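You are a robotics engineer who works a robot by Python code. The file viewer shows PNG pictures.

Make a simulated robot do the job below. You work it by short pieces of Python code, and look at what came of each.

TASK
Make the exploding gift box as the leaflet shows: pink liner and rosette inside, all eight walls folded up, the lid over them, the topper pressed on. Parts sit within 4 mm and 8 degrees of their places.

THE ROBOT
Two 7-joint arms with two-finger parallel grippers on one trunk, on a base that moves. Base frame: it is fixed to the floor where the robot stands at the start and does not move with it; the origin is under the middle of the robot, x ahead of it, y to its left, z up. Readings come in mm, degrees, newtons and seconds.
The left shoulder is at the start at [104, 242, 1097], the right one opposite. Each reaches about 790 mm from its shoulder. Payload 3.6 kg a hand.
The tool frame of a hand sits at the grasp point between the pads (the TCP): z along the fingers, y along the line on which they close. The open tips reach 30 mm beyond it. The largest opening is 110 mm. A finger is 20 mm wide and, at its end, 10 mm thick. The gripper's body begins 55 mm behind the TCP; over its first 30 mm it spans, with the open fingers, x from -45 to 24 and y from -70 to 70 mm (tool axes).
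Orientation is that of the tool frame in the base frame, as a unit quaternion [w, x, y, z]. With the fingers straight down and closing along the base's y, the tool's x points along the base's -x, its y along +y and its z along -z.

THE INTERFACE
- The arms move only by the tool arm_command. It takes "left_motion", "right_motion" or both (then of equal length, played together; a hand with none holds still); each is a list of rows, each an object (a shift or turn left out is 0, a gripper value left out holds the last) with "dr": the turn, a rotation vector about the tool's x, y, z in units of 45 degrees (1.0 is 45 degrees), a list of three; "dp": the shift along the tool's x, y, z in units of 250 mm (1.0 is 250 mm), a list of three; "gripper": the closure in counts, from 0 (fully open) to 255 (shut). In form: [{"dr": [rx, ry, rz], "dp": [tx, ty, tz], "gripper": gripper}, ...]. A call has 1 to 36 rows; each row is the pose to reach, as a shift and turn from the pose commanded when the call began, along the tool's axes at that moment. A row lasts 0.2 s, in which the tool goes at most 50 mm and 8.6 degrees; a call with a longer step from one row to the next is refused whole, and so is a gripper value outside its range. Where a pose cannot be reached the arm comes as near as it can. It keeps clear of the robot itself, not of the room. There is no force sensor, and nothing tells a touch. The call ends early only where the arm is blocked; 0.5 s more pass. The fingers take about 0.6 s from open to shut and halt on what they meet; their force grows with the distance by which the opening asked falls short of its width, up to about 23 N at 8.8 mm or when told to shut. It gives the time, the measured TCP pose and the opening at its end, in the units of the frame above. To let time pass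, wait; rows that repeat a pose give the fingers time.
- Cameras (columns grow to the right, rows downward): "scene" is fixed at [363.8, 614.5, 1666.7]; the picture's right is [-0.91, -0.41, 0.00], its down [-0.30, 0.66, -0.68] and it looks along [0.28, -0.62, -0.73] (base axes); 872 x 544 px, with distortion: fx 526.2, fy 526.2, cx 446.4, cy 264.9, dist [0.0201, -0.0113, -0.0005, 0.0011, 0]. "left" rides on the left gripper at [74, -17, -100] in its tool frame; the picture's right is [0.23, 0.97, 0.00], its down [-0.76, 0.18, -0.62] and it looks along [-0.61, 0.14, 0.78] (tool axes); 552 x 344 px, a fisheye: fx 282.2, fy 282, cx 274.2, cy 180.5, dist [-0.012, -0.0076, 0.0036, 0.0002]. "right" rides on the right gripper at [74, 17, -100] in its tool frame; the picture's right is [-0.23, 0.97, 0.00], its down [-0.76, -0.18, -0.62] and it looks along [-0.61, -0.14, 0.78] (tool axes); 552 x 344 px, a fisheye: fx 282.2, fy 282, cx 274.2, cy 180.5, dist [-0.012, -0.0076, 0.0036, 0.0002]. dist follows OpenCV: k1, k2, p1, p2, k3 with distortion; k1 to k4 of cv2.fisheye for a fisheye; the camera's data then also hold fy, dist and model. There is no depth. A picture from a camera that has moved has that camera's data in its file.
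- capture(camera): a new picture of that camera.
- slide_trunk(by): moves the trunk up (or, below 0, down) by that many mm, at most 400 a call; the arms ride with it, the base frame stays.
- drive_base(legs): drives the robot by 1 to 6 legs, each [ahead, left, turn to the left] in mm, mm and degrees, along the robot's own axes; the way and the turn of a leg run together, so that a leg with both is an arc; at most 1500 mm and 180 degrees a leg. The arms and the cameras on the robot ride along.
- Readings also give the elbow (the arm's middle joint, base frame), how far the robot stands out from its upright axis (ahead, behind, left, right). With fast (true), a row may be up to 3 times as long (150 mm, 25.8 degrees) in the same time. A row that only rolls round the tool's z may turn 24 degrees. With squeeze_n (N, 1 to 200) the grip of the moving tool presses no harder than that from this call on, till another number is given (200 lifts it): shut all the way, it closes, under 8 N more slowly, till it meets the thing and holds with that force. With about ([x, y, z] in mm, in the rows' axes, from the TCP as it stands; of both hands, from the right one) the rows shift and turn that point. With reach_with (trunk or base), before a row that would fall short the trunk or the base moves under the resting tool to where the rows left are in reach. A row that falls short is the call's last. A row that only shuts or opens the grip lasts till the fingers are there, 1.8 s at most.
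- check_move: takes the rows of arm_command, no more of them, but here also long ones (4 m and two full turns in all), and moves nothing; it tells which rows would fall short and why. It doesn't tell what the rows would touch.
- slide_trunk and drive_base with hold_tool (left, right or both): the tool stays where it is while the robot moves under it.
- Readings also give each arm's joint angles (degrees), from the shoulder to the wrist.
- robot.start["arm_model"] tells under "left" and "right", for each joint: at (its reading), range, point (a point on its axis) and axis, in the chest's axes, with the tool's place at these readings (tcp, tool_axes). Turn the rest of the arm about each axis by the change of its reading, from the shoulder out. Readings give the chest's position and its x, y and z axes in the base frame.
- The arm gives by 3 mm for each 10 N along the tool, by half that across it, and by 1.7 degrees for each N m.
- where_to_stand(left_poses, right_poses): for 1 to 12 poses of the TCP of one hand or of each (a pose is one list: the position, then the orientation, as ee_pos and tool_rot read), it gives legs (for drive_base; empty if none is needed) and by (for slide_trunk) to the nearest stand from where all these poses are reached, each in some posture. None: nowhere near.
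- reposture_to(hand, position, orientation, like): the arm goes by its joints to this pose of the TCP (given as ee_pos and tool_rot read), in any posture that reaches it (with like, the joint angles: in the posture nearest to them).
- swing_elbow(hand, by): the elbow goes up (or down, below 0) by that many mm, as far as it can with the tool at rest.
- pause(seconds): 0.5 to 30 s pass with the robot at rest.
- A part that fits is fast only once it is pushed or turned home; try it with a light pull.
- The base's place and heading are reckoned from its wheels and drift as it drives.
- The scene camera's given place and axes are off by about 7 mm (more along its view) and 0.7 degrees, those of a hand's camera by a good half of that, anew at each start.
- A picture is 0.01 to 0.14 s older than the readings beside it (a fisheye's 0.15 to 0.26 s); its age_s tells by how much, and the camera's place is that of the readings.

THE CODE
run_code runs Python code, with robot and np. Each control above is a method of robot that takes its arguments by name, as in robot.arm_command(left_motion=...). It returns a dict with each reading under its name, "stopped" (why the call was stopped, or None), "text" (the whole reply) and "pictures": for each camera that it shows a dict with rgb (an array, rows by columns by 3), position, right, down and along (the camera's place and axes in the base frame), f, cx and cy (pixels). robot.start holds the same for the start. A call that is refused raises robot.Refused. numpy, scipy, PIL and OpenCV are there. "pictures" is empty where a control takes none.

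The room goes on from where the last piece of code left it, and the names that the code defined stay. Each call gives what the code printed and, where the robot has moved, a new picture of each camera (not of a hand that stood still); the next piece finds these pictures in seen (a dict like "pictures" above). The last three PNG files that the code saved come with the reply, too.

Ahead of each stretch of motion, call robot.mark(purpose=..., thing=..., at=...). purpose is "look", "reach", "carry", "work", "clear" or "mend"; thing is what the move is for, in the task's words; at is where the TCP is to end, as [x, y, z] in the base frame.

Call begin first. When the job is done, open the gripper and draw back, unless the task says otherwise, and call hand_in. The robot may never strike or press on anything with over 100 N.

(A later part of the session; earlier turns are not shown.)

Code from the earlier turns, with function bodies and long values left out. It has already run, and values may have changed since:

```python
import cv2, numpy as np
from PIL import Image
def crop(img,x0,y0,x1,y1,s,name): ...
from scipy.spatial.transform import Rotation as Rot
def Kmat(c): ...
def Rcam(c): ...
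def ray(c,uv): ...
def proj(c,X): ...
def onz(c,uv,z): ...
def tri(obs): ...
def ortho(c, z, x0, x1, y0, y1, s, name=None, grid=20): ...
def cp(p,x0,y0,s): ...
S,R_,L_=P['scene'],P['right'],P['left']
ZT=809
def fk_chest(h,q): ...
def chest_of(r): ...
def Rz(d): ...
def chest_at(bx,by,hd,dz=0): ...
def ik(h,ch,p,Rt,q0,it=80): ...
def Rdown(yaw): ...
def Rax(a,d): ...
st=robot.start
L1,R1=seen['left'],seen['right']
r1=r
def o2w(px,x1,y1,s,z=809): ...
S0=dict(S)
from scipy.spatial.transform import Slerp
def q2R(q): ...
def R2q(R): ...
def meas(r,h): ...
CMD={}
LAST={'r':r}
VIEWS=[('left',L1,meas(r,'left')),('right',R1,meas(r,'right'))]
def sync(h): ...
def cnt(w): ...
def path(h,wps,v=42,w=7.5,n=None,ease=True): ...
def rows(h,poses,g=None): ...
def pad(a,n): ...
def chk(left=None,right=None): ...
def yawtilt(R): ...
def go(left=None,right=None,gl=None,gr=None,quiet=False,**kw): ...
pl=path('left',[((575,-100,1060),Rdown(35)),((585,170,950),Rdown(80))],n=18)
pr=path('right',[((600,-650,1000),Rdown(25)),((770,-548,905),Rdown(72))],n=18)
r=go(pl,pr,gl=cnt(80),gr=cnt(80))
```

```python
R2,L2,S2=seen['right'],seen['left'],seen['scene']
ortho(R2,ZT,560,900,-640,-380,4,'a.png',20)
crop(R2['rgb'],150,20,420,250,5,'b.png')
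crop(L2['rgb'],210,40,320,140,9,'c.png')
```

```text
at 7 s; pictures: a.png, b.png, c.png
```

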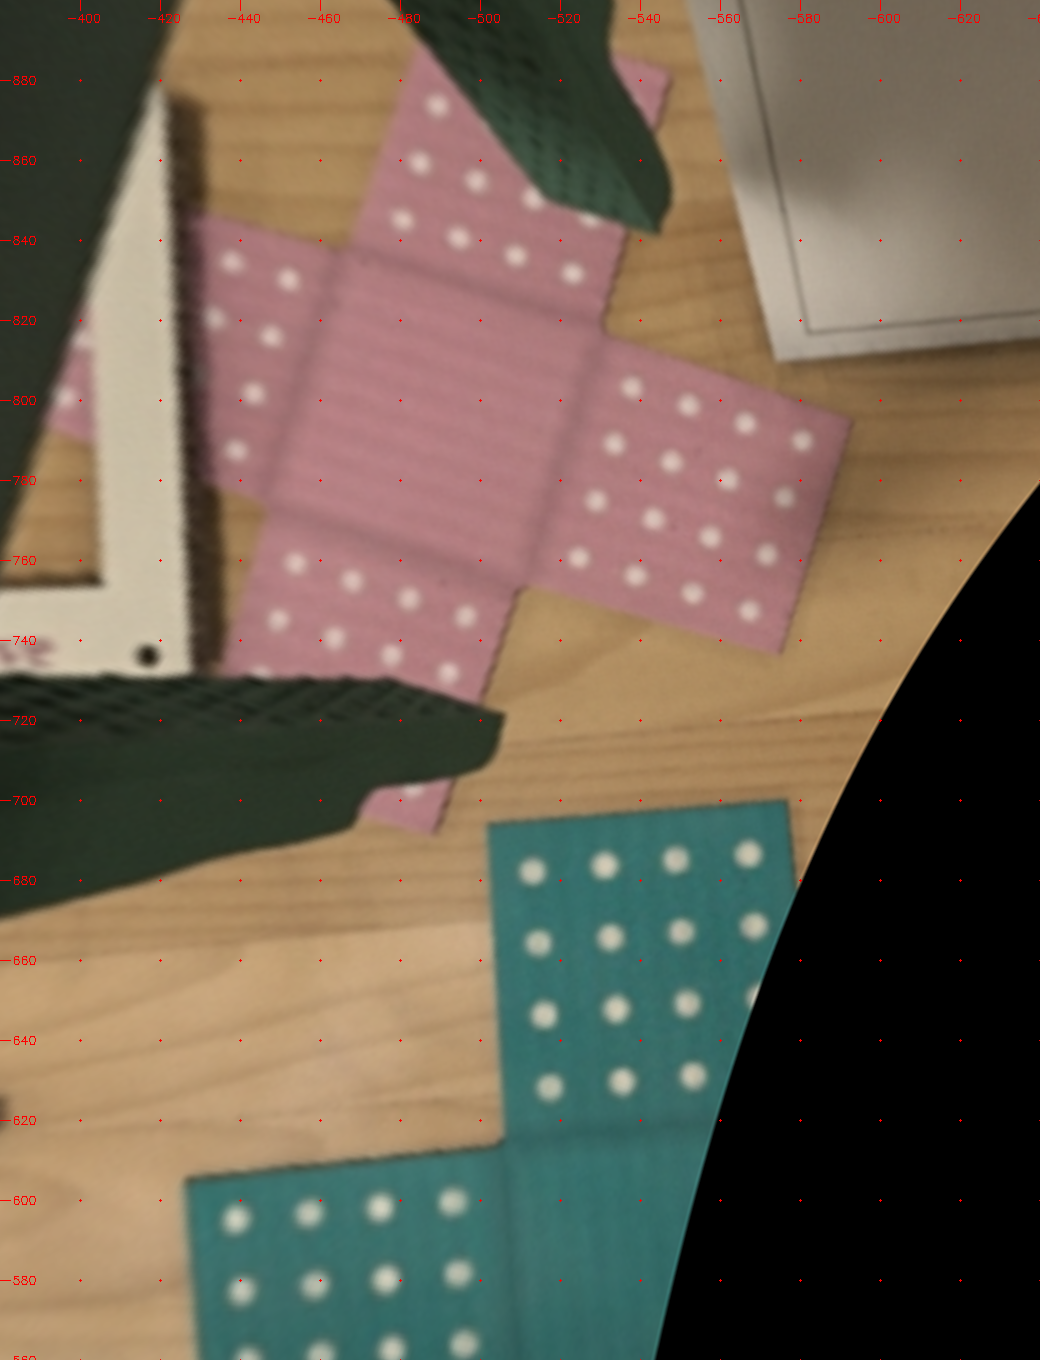

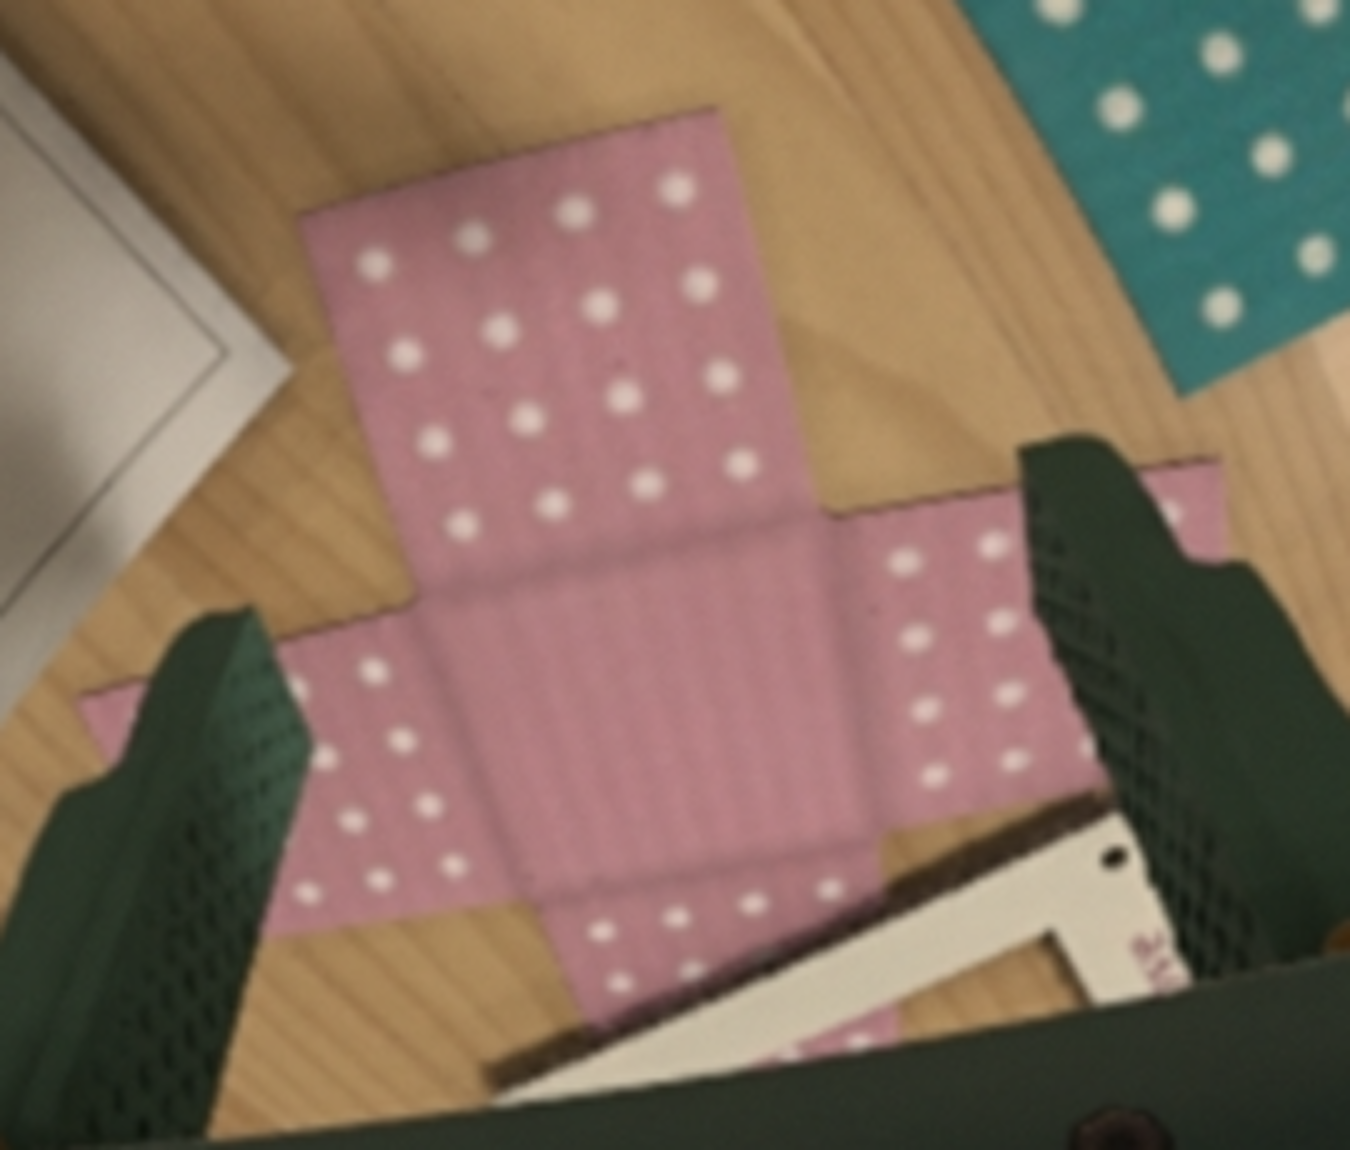

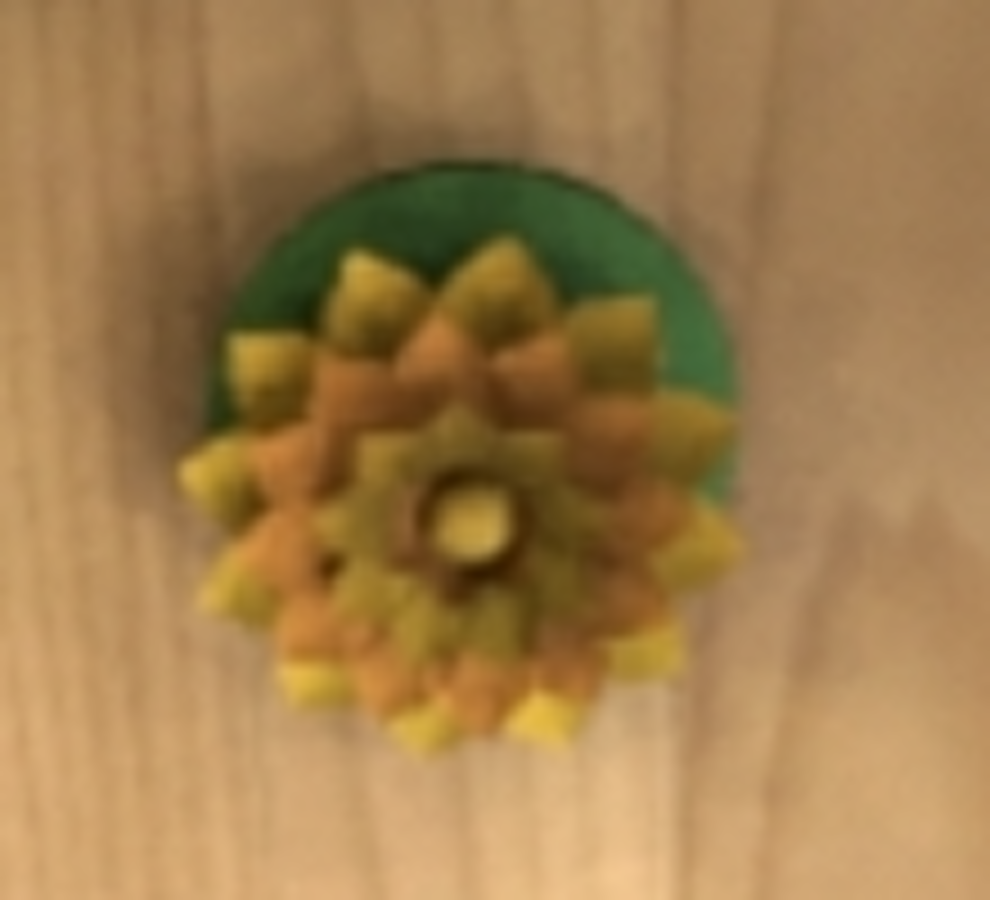

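```python
from scipy.optimize import least_squares
from scipy import ndimage as ndi
def dots_local(a,p):
    out=[]
    for k in range(4):
        for i in range(4):
            for j in range(4):
                out.append(Rz(90*k)@np.array([a+i*p,(j-1.5)*p,0]))
    return np.array(out)
def dots_world(pose,a,p,z): return dots_local(a,p)@Rz(pose[2]).T+np.array([pose[0],pose[1],z])
def blobs(c,z,x0,x1,y0,y1,s=3,thr=7):
    im=ortho(c,z,x0,x1,y0,y1,s,grid=0).astype(float)
    g=im[...,1]*0.6+im[...,2]*0.4
    d=ndi.gaussian_filter(g,1.5*s)-ndi.gaussian_filter(g,4*s)
    mx=(d==ndi.maximum_filter(d,int(8*s)))&(d>thr)
    out=[]
    for r_,c_ in zip(*np.nonzero(mx)):
        k=int(6.5*s)
        if r_<k or c_<k or r_>=d.shape[0]-k or c_>=d.shape[1]-k: continue
        an=np.linspace(0,2*np.pi,16,endpoint=False)
        ring=g[(r_+6*s*np.sin(an)).astype(int),(c_+6*s*np.cos(an)).astype(int)]
        if ring.std()>0.22*(g[r_,c_]-ring.mean()): continue
        dr=0.5*(d[r_-1,c_]-d[r_+1,c_])/(d[r_-1,c_]-2*d[r_,c_]+d[r_+1,c_]); dc=0.5*(d[r_,c_-1]-d[r_,c_+1])/(d[r_,c_-1]-2*d[r_,c_]+d[r_,c_+1])
        out.append([x1-(r_+dr)/s,y1-(c_+dc)/s,z])
    return np.array(out).reshape(-1,3)
def match(c,pose,a,p,z,tol=2.5,thr=7,search=12):
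    B=blobs(c,z,pose[0]-140,pose[0]+140,pose[1]-140,pose[1]+140,thr=thr)
    W=dots_world(pose,a,p,z)
    if len(B)<4: return np.array([],int),np.zeros((0,2)),None
    best=None
    for dx in np.arange(-search,search+.1,1.5):
        for dy in np.arange(-search,search+.1,1.5):
            D=np.linalg.norm(W[:,None,:2]+[dx,dy]-B[None,:,:2],axis=2).min(1); sc=np.exp(-D**2/8).sum()
            if best is None or sc>best[0]: best=(sc,dx,dy)
    W2=W[:,:2]+best[1:]
    for it in range(4):
        D=np.linalg.norm(W2[:,None]-B[None,:,:2],axis=2); j=D.argmin(1); ok=D.min(1)<(4 if it<2 else tol)
        if ok.sum()<4: return np.array([],int),np.zeros((0,2)),None
        A,_=cv2.estimateAffinePartial2D(W[ok,:2].astype(np.float32),B[j[ok],:2].astype(np.float32),method=cv2.LMEDS)
        W2=W[:,:2]@A[:,:2].T+A[:,2]
    ctr=A[:,:2]@np.array(pose[:2])+A[:,2]
    return np.nonzero(ok)[0],proj(c,B[j[ok]]),(ctr.round(1),round(pose[2]+np.degrees(np.arctan2(A[1,0],A[0,0])),2),round(np.hypot(A[0,0],A[1,0]),4))
TE=[572,-545,4.3]; PK=[793,-487,-17]
OBS=[]
for nm,c,h,tp,fr in [('R0',R_,'right',meas(st,'right'),0),('L0',L_,'left',meas(st,'left'),0),('R1',R1,'right',meas(r1,'right'),1),('L1',L1,'left',meas(r1,'left'),1),('R2',R2,'right',meas(r,'right'),1),('S',S2,'scene',None,1)]:
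    for o,pose,a,p in(('T',TE,52,18),('P',PK,43.5,15)):
        pp=list(pose)
        if fr==0 or h=='scene': pp[1]+=10
        idx,uv,info=match(c,pp,a,p,ZT,thr=4,search=7.5)
        print(nm,o,len(idx),info)
        if len(idx)>=8: OBS.append(dict(nm=nm,c=c,h=h,tp=tp,fr=fr,o=o,idx=idx,uv=uv))
```

```text
R0 T 58 (array([ 572.1, -534.5]), np.float64(4.53), np.float64(1.0318))
R0 P 0 None
L0 T 57 (array([ 569.4, -537.7]), np.float64(4.48), np.float64(1.0348))
L0 P 17 (array([ 791.3, -477.4]), np.float64(-17.56), np.float64(1.0342))
R1 T 64 (array([ 572.5, -541.4]), np.float64(4.5), np.float64(1.0436))
R1 P 37 (array([ 797.1, -479.5]), np.float64(-17.49), np.float64(1.0401))
L1 T 57 (array([ 569.2, -546.1]), np.float64(3.94), np.float64(1.0369))
L1 P 54 (array([ 790.9, -487.7]), np.float64(-17.97), np.float64(1.0266))
R2 T 25 (array([ 577. , -546.9]), np.float64(4.62), np.float64(0.9994))
R2 P 34 (array([ 795.4, -488.4]), np.float64(-17.41), np.float64(1.0192))
S T 64 (array([ 576.3, -538.7]), np.float64(4.21), np.float64(1.0471))
S P 48 (array([ 801. , -479.1]), np.float64(-17.75), np.float64(1.044))
at 7 s; pictures: none, as the robot has not moved
```

```python
def corr(c,d):
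    """camera with a correction d (3 shifts mm, 3 turns deg, in the camera's own axes)"""
    c2=dict(c); Rc=Rcam(c); U,_,Vt=np.linalg.svd(Rc); Rc=U@Vt
    Rn=Rc@Rot.from_rotvec(np.radians(d[3:6])).as_matrix()
    c2['position']=c['position']+Rc@d[:3]; c2['right'],c2['down'],c2['along']=Rn.T
    return c2
def shiftcam(c,b):
    c2=dict(c); Q=Rz(b[2]); c2['position']=Q@c['position']+[b[0],b[1],0]
    for k in('right','down','along'): c2[k]=Q@c[k]
    return c2
def BA(OBS,nposes,init,verbose=True):
    names=sorted({o['nm'] for o in OBS})
    def unpack(x):
        d=dict(left=x[0:6],right=x[6:12],scene=x[12:18],b=x[18:21],z=x[21],gT=x[22:24],gP=x[24:26]); k=26
        for n in nposes: d[n]=x[k:k+3]; k+=3
        for n in names: d['v'+n]=x[k:k+6]; k+=6
        return d
    def cam(o,d):
        c=corr(o['c'],d[o['h']]+d['v'+o['nm']])
        return shiftcam(c,d['b']) if (o['fr']==0 or o['h']=='scene') else c
    def res(x):
        d=unpack(x); out=[]
        for o in OBS:
            W=dots_world(d[o['o']],*d['g'+o['o'][0]],d['z']+o.get('dz',0))[o['idx']]
            out.append((proj(cam(o,d),W)-o['uv']).ravel()/0.3)
        for h,s in(('left',1),('right',1),('scene',1.8)): out+= [d[h][:3]/(2.5*s),d[h][3:]/(0.3*s)]
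        out.append(d['b']/[10,10,1])
        for n in names: out+=[d['v'+n][:3]/0.4,d['v'+n][3:]/0.08]
        return np.concatenate(out)
    x0=np.r_[np.zeros(21),809,54,18,44.5,15,np.concatenate(init),np.zeros(6*len(names))]
    s=least_squares(res,x0,loss='soft_l1'); d=unpack(s.x)
    sd=unpack(np.sqrt(np.diag(np.linalg.inv(s.jac.T@s.jac))))
    if verbose:
        for k in d: print(k,np.round(d[k],2),'+-',np.round(sd[k],2) if k[0]!='v' else '')
        for o in OBS:
            W=dots_world(d[o['o']],*d['g'+o['o'][0]],d['z']+o.get('dz',0))[o['idx']]
            print(o['nm'],o['o'],np.sqrt(((proj(cam(o,d),W)-o['uv'])**2).mean()).round(2),end='; ')
    return d
CAL=BA(OBS,['T','P'],[TE,PK])
```

```text
left [ 0.98  1.96  0.91 -0.2   0.25 -0.05] +- [0.89 1.52 1.64 0.09 0.16 0.16]
right [-1.48  2.05  1.25  0.15 -0.34  0.03] +- [1.2  1.62 1.84 0.07 0.16 0.16]
scene [-2.03  0.32  1.56 -0.13  0.1  -0.2 ] +- [3.16 2.63 3.37 0.12 0.16 0.17]
b [ 1.   -0.1  -0.32] +- [1.89 1.87 0.11]
z 803.54 +- 2.6
gT [55.25 18.54] +- [0.2  0.07]
gP [46.08 15.32] +- [0.19 0.06]
T [ 574.94 -544.62    4.16] +- [0.69 0.69 0.21]
P [ 800.09 -484.54  -17.81] +- [1.42 1.33 0.21]
vL0 [ 0.02  0.11 -0.16  0.   -0.07 -0.02] +- 
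vL1 [ 0.   -0.06  0.19 -0.01  0.12  0.01] +- 
vR0 [-0.02  0.1  -0.12 -0.03 -0.01 -0.04] +- 
vR1 [-0.07 -0.15  0.21  0.02 -0.18 -0.04] +- 
vR2 [ 0.05  0.08 -0.04  0.02  0.13  0.32] +- 
vS [-0.01  0.    0.01 -0.    0.   -0.  ] +- 
R0 T 0.09; L0 T 0.06; L0 P 0.14; R1 T 0.07; R1 P 0.09; L1 T 0.09; L1 P 0.09; R2 T 0.14; R2 P 0.13; S T 0.08; S P 0.1;
at 7 s; pictures: none, as the robot has not moved
```

```python
def cc(h,c): return corr(c,CAL[h])
def overlay(c,pts,box,s,name,lines=(),gain=1):
    x0,y0,x1,y1=box; im=cv2.resize(c['rgb'][y0:y1,x0:x1],None,fx=s,fy=s,interpolation=cv2.INTER_CUBIC)
    if gain!=1: im=(255*(im/255.)**(1/gain)).astype(np.uint8)
    im=np.ascontiguousarray(im)
    f=lambda X:(proj(c,X)-[x0,y0]+.5)*s-.5
    if len(pts):
        for u in f(pts): cv2.circle(im,(int(u[0]),int(u[1])),3,(255,0,0),-1)
    for L in lines:
        L=np.array(L,float); LL=np.concatenate([np.linspace(L[i],L[i+1],8) for i in range(len(L)-1)])
        cv2.polylines(im,[np.round(f(LL)*16).astype(np.int32)],False,(255,255,0),1,cv2.LINE_AA,4)
    Image.fromarray(im).save(name)
def tips(pose,w):
    p,R=pose; return np.array([p+R@np.array([sx*10,sy*(w/2+e),30]) for sx in(-1,1) for sy in(-1,1) for e in(0,10)])
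overlay(cc('right',R2),tips(meas(r,'right'),79.8),(150,80,420,230),5,'a.png',gain=1.8)
overlay(cc('left',L2),tips(meas(r,'left'),79.9),(140,80,410,230),5,'b.png',gain=1.8)
def ortho_loc(c,pose,z,half,s,name,grid=10):
    c2=dict(c); Q=Rz(-pose[2]); c2['position']=Q@(c['position']-[pose[0],pose[1],0])
    for k in('right','down','along'): c2[k]=Q@c[k]
    if np.isscalar(half): half=(-half,half,-half,half)
    return ortho(c2,z,*half,s,name,grid)
ortho_loc(corr(R2,CAL['right']+CAL['vR2']),CAL['P'],CAL['z'],(-110,110,-115,70),6,'c.png');
```

```text
at 7 s; pictures: a.png, b.png, c.png
```

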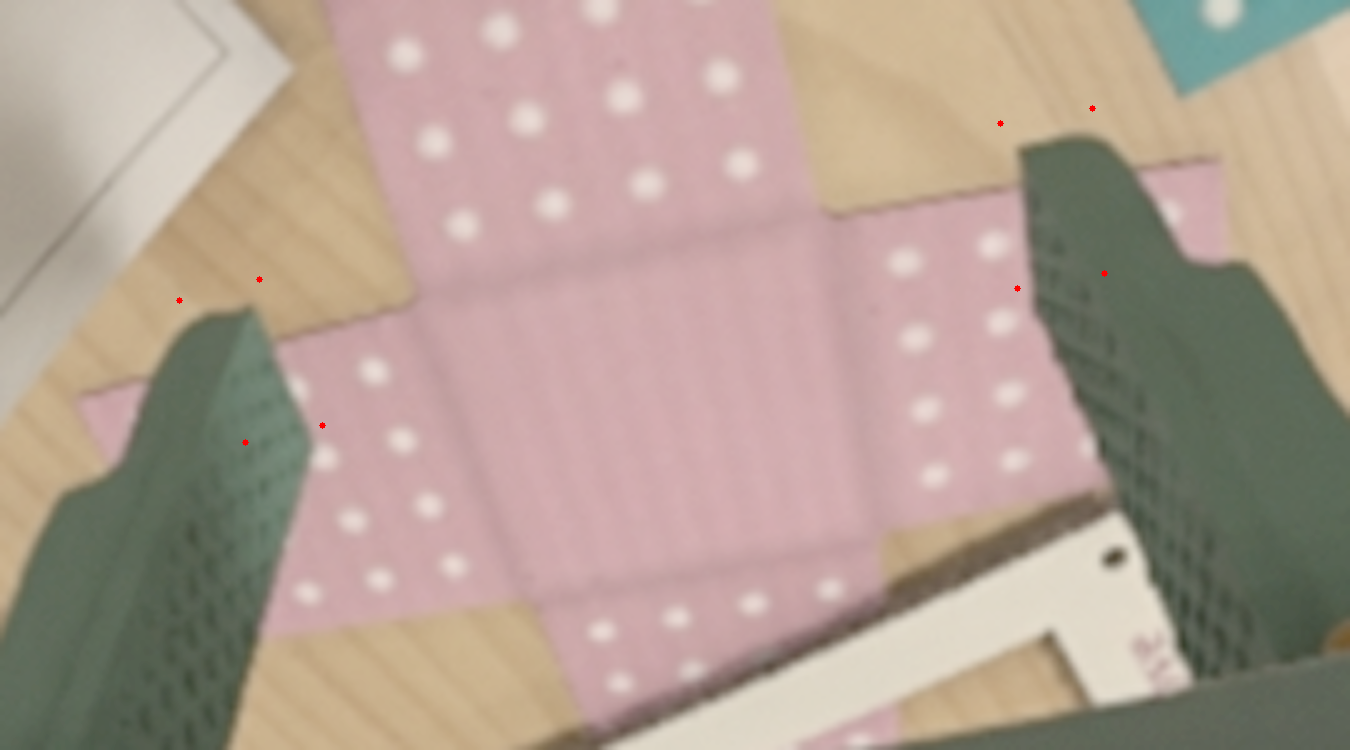

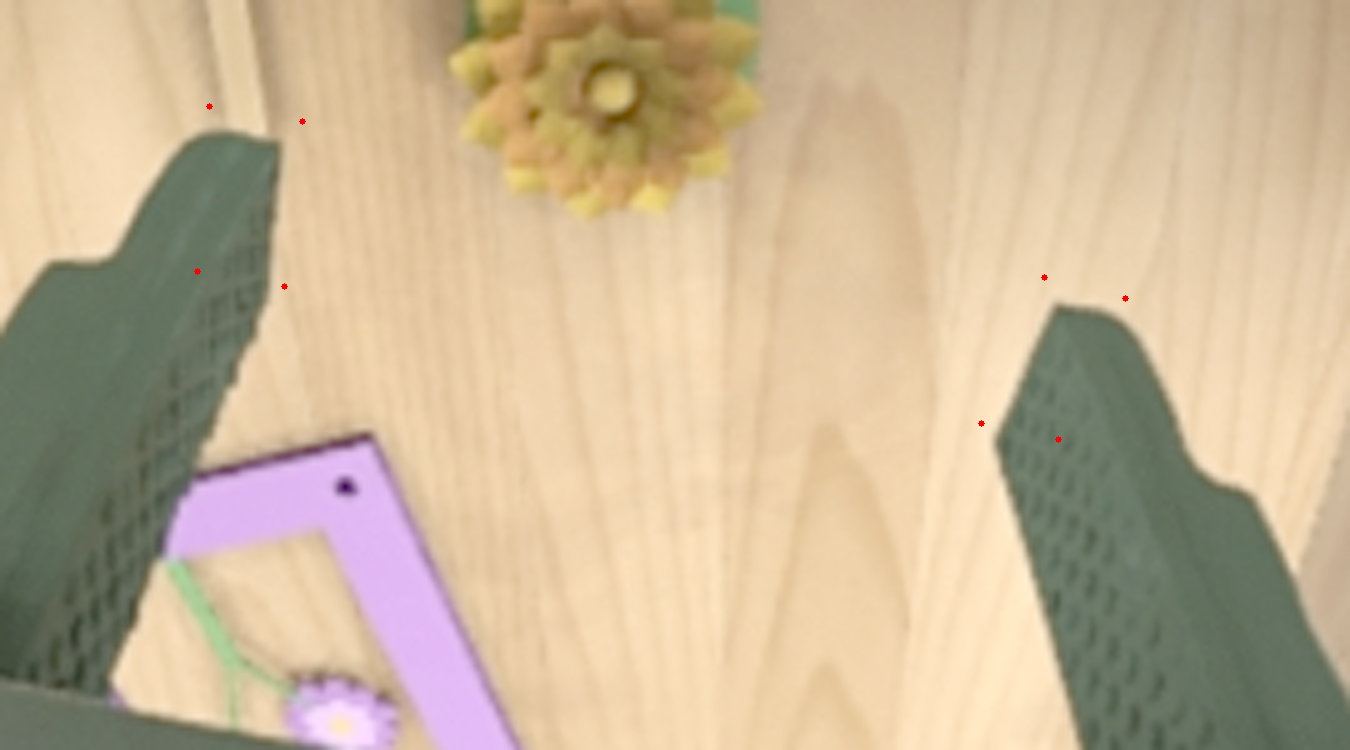

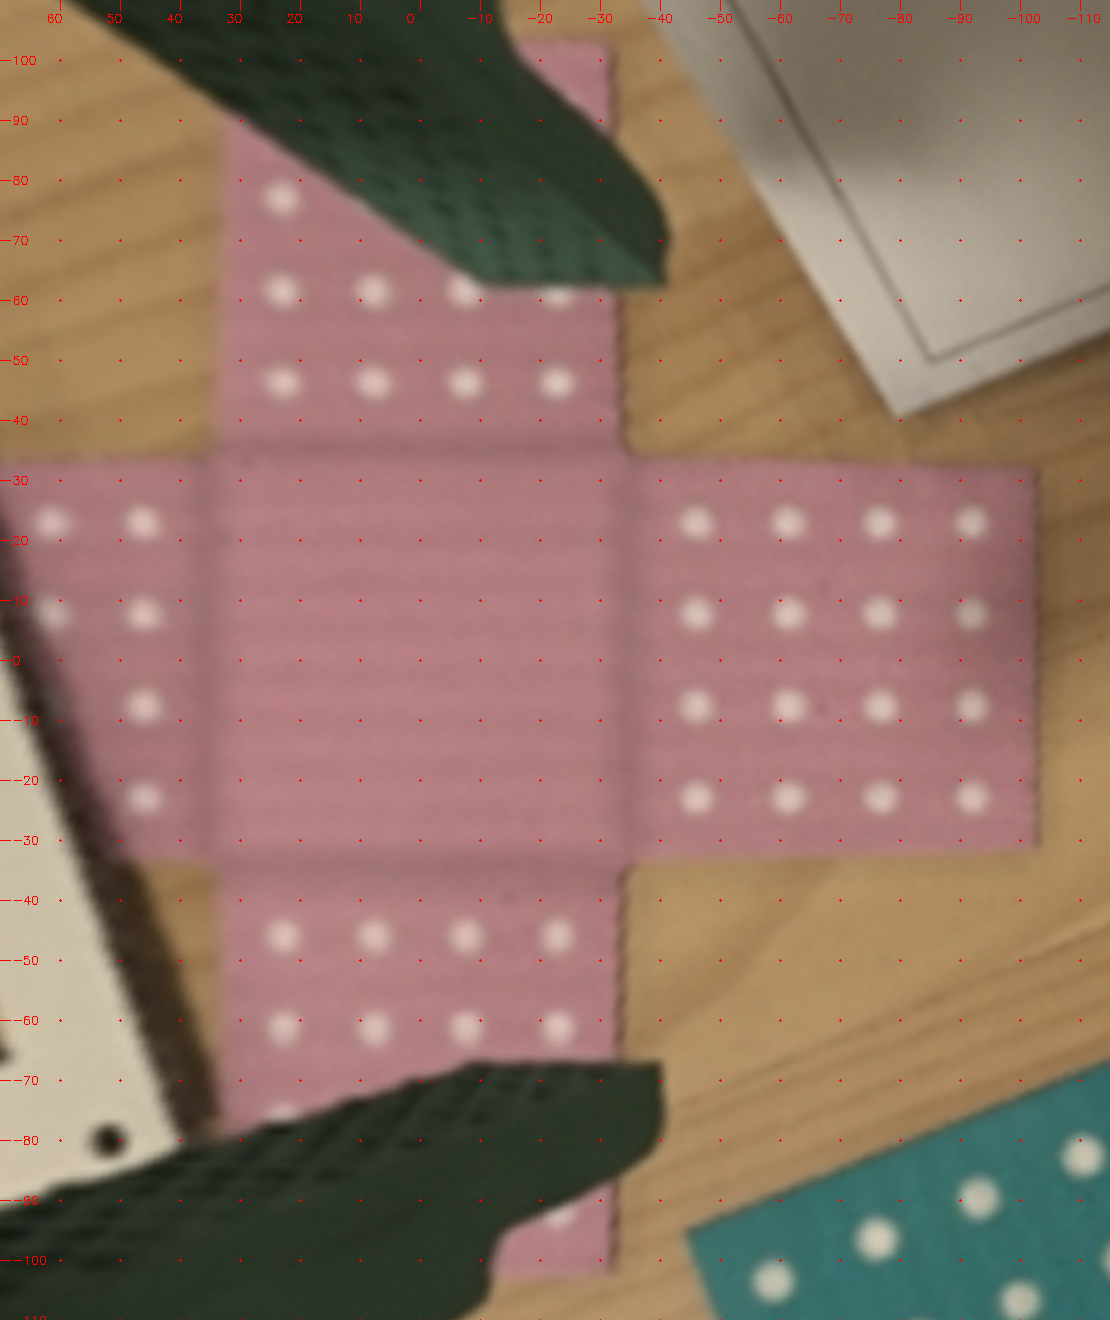

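```python
def toolcam(c,tp):
    p,R=tp; c2=dict(c); c2['position']=R.T@(c['position']-p)
    for k in('right','down','along'): c2[k]=R.T@c[k]
    return c2
for h,c,pts,off in(('right',R2,[(250,307),(313,447),(1019,148),(1036,305)],(150,80)),('left',L2,[(279,143),(268,300),(1057,304),(996,442)],(140,80))):
    ct=toolcam(cc(h,c),meas(r,h)); print(h,ct['position'])
    for z in(30,27,24):
        print(z,onz(ct,[cp(p,*off,5) for p in pts],z).round(1).tolist())
overlay(cc('right',R1),tips(meas(r1,'right'),110.1),(140,80,440,230),5,'a.png',gain=1.8)
overlay(cc('left',L1),tips(meas(r1,'left'),109.8),(120,80,420,230),5,'b.png',gain=1.8)
crop(S2['rgb'],455,60,535,160,12,'c.png')
```

```text
right [  71.72587308   15.89964668 -100.64458727]
30 [[7.1, -42.3, 30.0], [-12.6, -42.1, 30.0], [6.9, 41.6, 30.0], [-12.5, 41.8, 30.0]]
27 [[8.6, -40.9, 27.0], [-10.7, -40.8, 27.0], [8.4, 41.0, 27.0], [-10.6, 41.2, 27.0]]
24 [[10.1, -39.6, 24.0], [-8.7, -39.5, 24.0], [9.8, 40.4, 24.0], [-8.6, 40.6, 24.0]]
left [  71.60064113  -16.55149143 -100.46227327]
30 [[7.1, -42.2, 30.0], [-12.1, -41.7, 30.0], [7.2, 42.6, 30.0], [-12.1, 42.6, 30.0]]
27 [[8.6, -41.6, 27.0], [-10.1, -41.1, 27.0], [8.7, 41.2, 27.0], [-10.2, 41.2, 27.0]]
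24 [[10.1, -41.0, 24.0], [-8.2, -40.6, 24.0], [10.2, 39.8, 24.0], [-8.3, 39.9, 24.0]]
at 7 s; pictures: a.png, b.png, c.png
```

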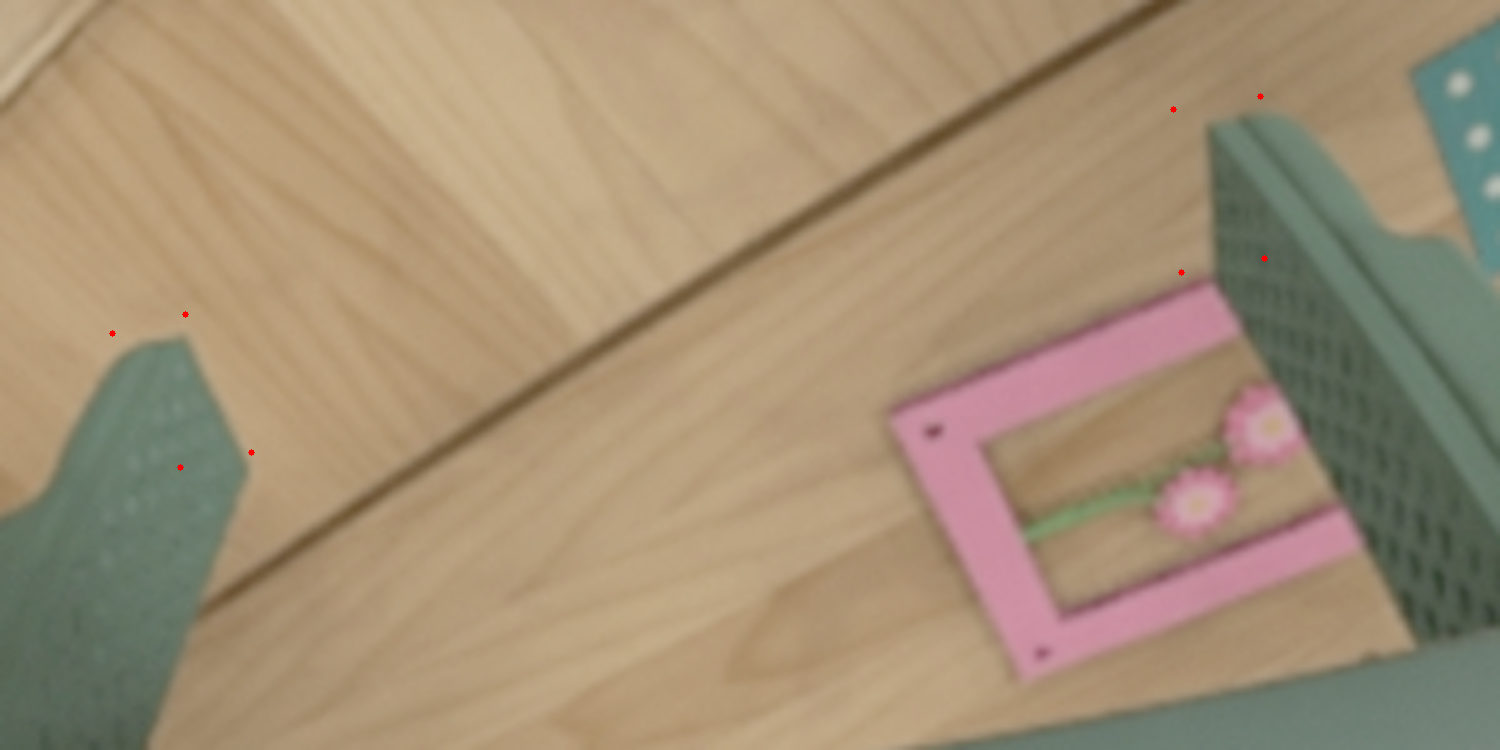

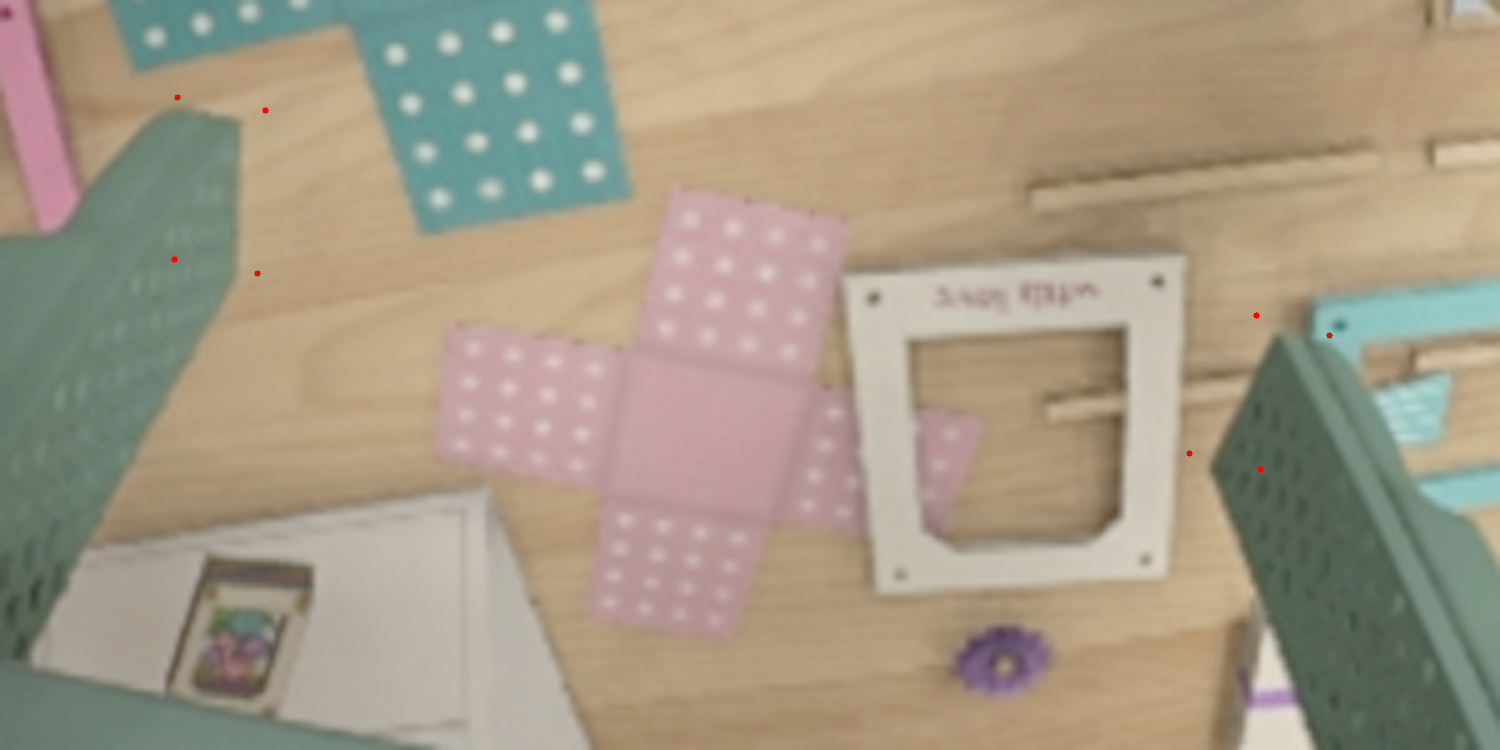

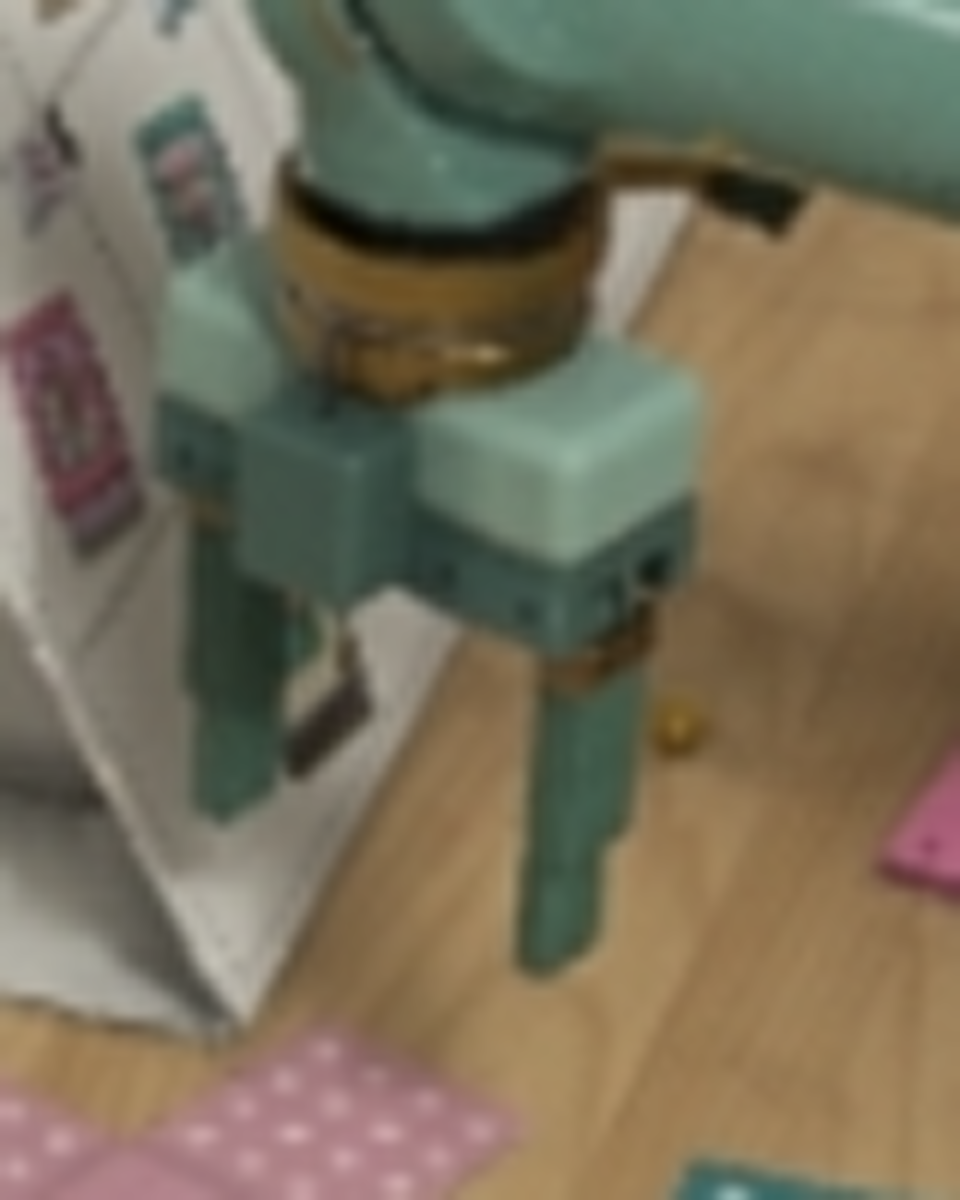

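```python
sync('right'); sync('left')
PK=CAL['P'].copy(); TE=CAL['T'].copy()
def loc(pose,x,y,z): return np.array([pose[0],pose[1],z])+Rz(pose[2])@np.array([x,y,0])
g=loc(PK,-1,-50,842); print(g)
robot.mark(purpose='reach',thing='pink liner',at=[float(g[0]),float(g[1]),836])
r=go(right=path('right',[(g,Rdown(PK[2]+90+0.3))],n=5))
R3=r['pictures']['right']; r3=r
for o,pose,gg in(('T',TE,CAL['gT']),('P',PK,CAL['gP'])):
    idx,uv,info=match(cc('right',R3),pose,*gg,CAL['z'],thr=4,search=6); print(o,len(idx),info)
    if len(idx)>=6: OBS.append(dict(nm='R3',c=R3,h='right',tp=meas(r,'right'),fr=1,o=o,idx=idx,uv=uv))
CAL=BA(OBS,['T','P'],[TE,PK])
crop(R3['rgb'],150,40,420,250,5,'b.png')
```

```text
[ 783.84345956 -531.83269566  842.        ]
right t 9.0 pos [ 784.3 -530.8  840.9] err [ 0.5  1.  -1.1] rot err [-0.  -0.2 -0.5] w 79.8 q [87.1, -8.4, -53.9, 32.0, 87.4, -115.8, -18.6] elb [497.8, -583.5, 1030.8]
Traceback (most recent call last):
  File "code17", line 8, in <module>
    R3=r['pictures']['right']; r3=r
       ~~~~~~~~~~~~~^^^^^^^^^
KeyError: 'right'
at 9 s; pictures: scene, right
```

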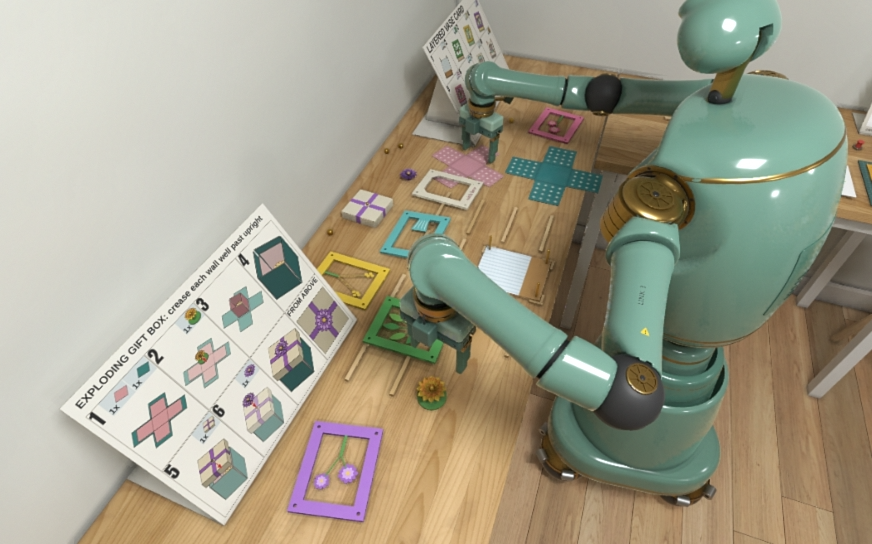

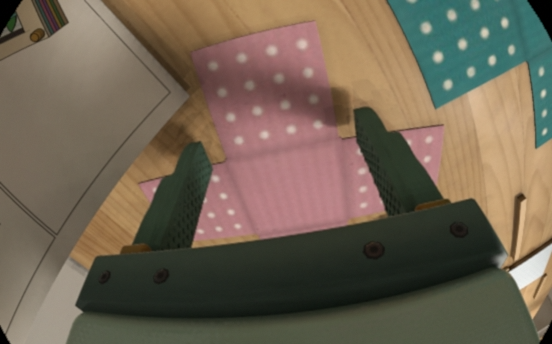

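```python
R3=seen['right']; r3=r
for o,pose,gg in(('T',TE,CAL['gT']),('P',PK,CAL['gP'])):
    idx,uv,info=match(cc('right',R3),pose,*gg,CAL['z'],thr=4,search=6); print(o,len(idx),info)
    if len(idx)>=6: OBS.append(dict(nm='R3',c=R3,h='right',tp=meas(r,'right'),fr=1,o=o,idx=idx,uv=uv))
CAL=BA(OBS,['T','P'],[TE,PK])
crop(R3['rgb'],150,40,420,250,5,'b.png')
ct=toolcam(cc('right',R3),meas(r,'right'))
for z in(30,27,24): print(z,onz(ct,[cp(p,150,80,5) for p in [(250,307),(313,447),(1019,148),(1036,305)]],z).round(1).tolist())
```

```text
T 14 (array([ 575.4, -545.7]), np.float64(4.22), np.float64(0.9992))
P 20 (array([ 799.9, -485.7]), np.float64(-17.9), np.float64(0.9952))
left [ 0.93  2.33  1.12 -0.18  0.24 -0.03] +- [0.83 1.57 1.72 0.09 0.16 0.16]
right [-2.03  2.24  1.62  0.17 -0.36  0.03] +- [1.04 1.67 1.92 0.06 0.14 0.16]
scene [-2.98  0.39  0.69 -0.13  0.11 -0.2 ] +- [3.21 2.62 2.89 0.12 0.17 0.17]
b [ 0.9   0.72 -0.33] +- [1.78 1.65 0.09]
z 802.73 +- 2.53
gT [55.37 18.57] +- [0.17 0.06]
gP [46.16 15.32] +- [0.15 0.05]
T [ 575.35 -544.86    4.14] +- [0.59 0.67 0.2 ]
P [ 800.9  -484.73  -17.86] +- [1.15 1.3  0.2 ]
vL0 [ 0.02  0.11 -0.17  0.   -0.07 -0.02] +- 
vL1 [ 0.   -0.06  0.2  -0.01  0.12  0.02] +- 
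vR0 [-0.02  0.11 -0.13 -0.04 -0.01 -0.04] +- 
vR1 [-0.08 -0.17  0.23  0.01 -0.16 -0.03] +- 
vR2 [-0.06 -0.22 -0.01  0.03  0.12  0.32] +- 
vR3 [ 0.12  0.41 -0.03  0.01 -0.   -0.01] +- 
vS [-0.02  0.    0.01 -0.    0.   -0.  ] +- 
R0 T 0.09; L0 T 0.06; L0 P 0.14; R1 T 0.08; R1 P 0.09; L1 T 0.09; L1 P 0.1; R2 T 0.14; R2 P 0.12; S T 0.08; S P 0.1; R3 T 0.19; R3 P 0.14; 30 [[6.8, -43.4, 30.0], [-13.0, -43.2, 30.0], [6.9, 40.7, 30.0], [-12.5, 41.0, 30.0]]
27 [[8.2, -42.1, 27.0], [-11.0, -41.9, 27.0], [8.4, 40.1, 27.0], [-10.6, 40.3, 27.0]]
24 [[9.7, -40.8, 24.0], [-9.1, -40.6, 24.0], [9.9, 39.5, 24.0], [-8.6, 39.7, 24.0]]
at 9 s; pictures: b.png
```

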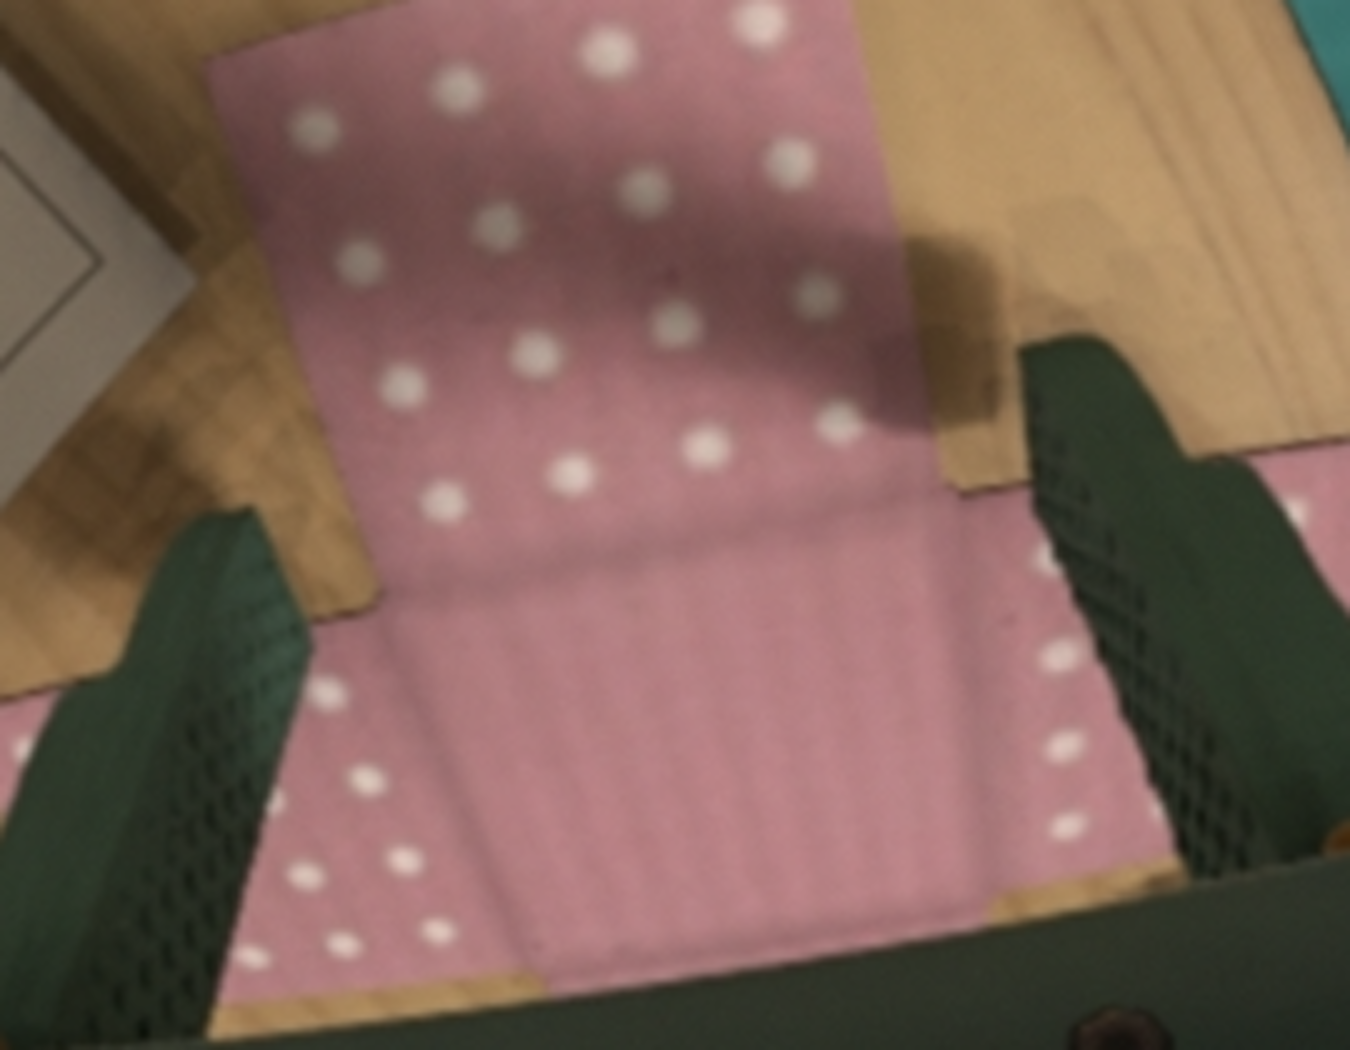

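```python
def mount(h):
    s=1 if h=='right' else -1
    # nominal axes from the readings
    cs=[toolcam(o['c'],o['tp']) for o in OBS if o['h']==h]
    Rm=Rot.from_matrix([Rcam(corr(c,np.zeros(6))) for c in cs]).mean().as_matrix()
    c=dict(cs[0]); c['position']=np.array([74.,17*s,-100.]); c['right'],c['down'],c['along']=Rm.T
    print(h,np.mean([x['position'] for x in cs],0))
    return corr(c,CAL[h])
MT={h:mount(h) for h in('left','right')}
def camat(h,pose,rgb):
    p,R=pose; c=dict(MT[h]); c['rgb']=rgb; c['position']=p+R@c['position']
    for k in('right','down','along'): c[k]=R@c[k]
    return c
def snap(h): return robot.capture(camera=h)['pictures'][h]
def vis_pose(h,rgb,pose0,nets,search=4.5):
    """tool pose from the dots of flat nets [(pose,geom,z)]"""
    c=camat(h,pose0,rgb); W=[];U=[]
    for pose,gg,z in nets:
        idx,uv,info=match(c,pose,*gg,z,thr=4,search=search)
        if len(idx): W.append(dots_world(pose,*gg,z)[idx]);U.append(uv)
    W=np.concatenate(W);U=np.concatenate(U)
    f=lambda x:(pose0[0]+x[:3],Rot.from_rotvec(np.radians(x[3:])).as_matrix()@pose0[1])
    s=least_squares(lambda x:np.r_[(proj(camat(h,f(x),None),W)-U).ravel()/0.2,x[3:]/0.3],np.zeros(6),loss='soft_l1')
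    return f(s.x),len(W)
PK=CAL['P'].copy(); TE=CAL['T'].copy(); ZC=CAL['z']
nets=[(PK,CAL['gP'],ZC),(TE,CAL['gT'],ZC)]
vp,n=vis_pose('right',R3['rgb'],meas(r,'right'),nets); print(vp[0].round(2),yawtilt(vp[1]),n,'cmd',CMD['right'][0], 'local',Rz(-PK[2])@(vp[0]-[PK[0],PK[1],0]))
p,Rr=CMD['right']
for dz in (-8,-2.5):
    p=p+[0,0,dz]
    r=go(right=path('right',[(p,Rr)],n=2 if dz<-5 else 1))
    c=snap('right'); vp,n=vis_pose('right',c['rgb'],meas(r,'right'),nets); print('vis',vp[0].round(2),(vp[0]-p).round(2),yawtilt(vp[1]),n)
crop(c['rgb'],150,40,420,250,5,'b.png')
```

```text
left [  75.17080491  -17.62353474 -100.5       ]
right [  74.22699186   17.82373553 -101.13768527]
[ 784.07 -530.26  842.24] [72.13  0.21 -0.1 ] 34 cmd [ 783.84345956 -531.83269566  842.        ] local [ -2.05339327 -48.48798449 842.23970736]
right t 10.1 pos [ 785.3 -530.   832.5] err [ 1.5  1.8 -1.5] rot err [-0.  -0.2 -0.5] w 79.8 q [86.7, -8.9, -54.2, 30.5, 86.3, -113.9, -20.2] elb [497.9, -581.1, 1026.0]
vis [ 784.01 -530.32  834.39] [0.17 1.51 0.39] [ 7.207e+01  2.000e-01 -1.000e-02] 30
right t 10.8 pos [ 784.3 -530.1  831.4] err [ 0.5  1.7 -0.1] rot err [-0.  -0.2 -0.5] w 79.8 q [86.4, -8.8, -54.3, 31.0, 86.2, -113.8, -20.0] elb [497.2, -581.5, 1025.5]
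vis [ 783.96 -529.82  831.68] [0.12 2.02 0.18] [72.1   0.15 -0.09] 29
at 11 s; pictures: scene, right, b.png
```

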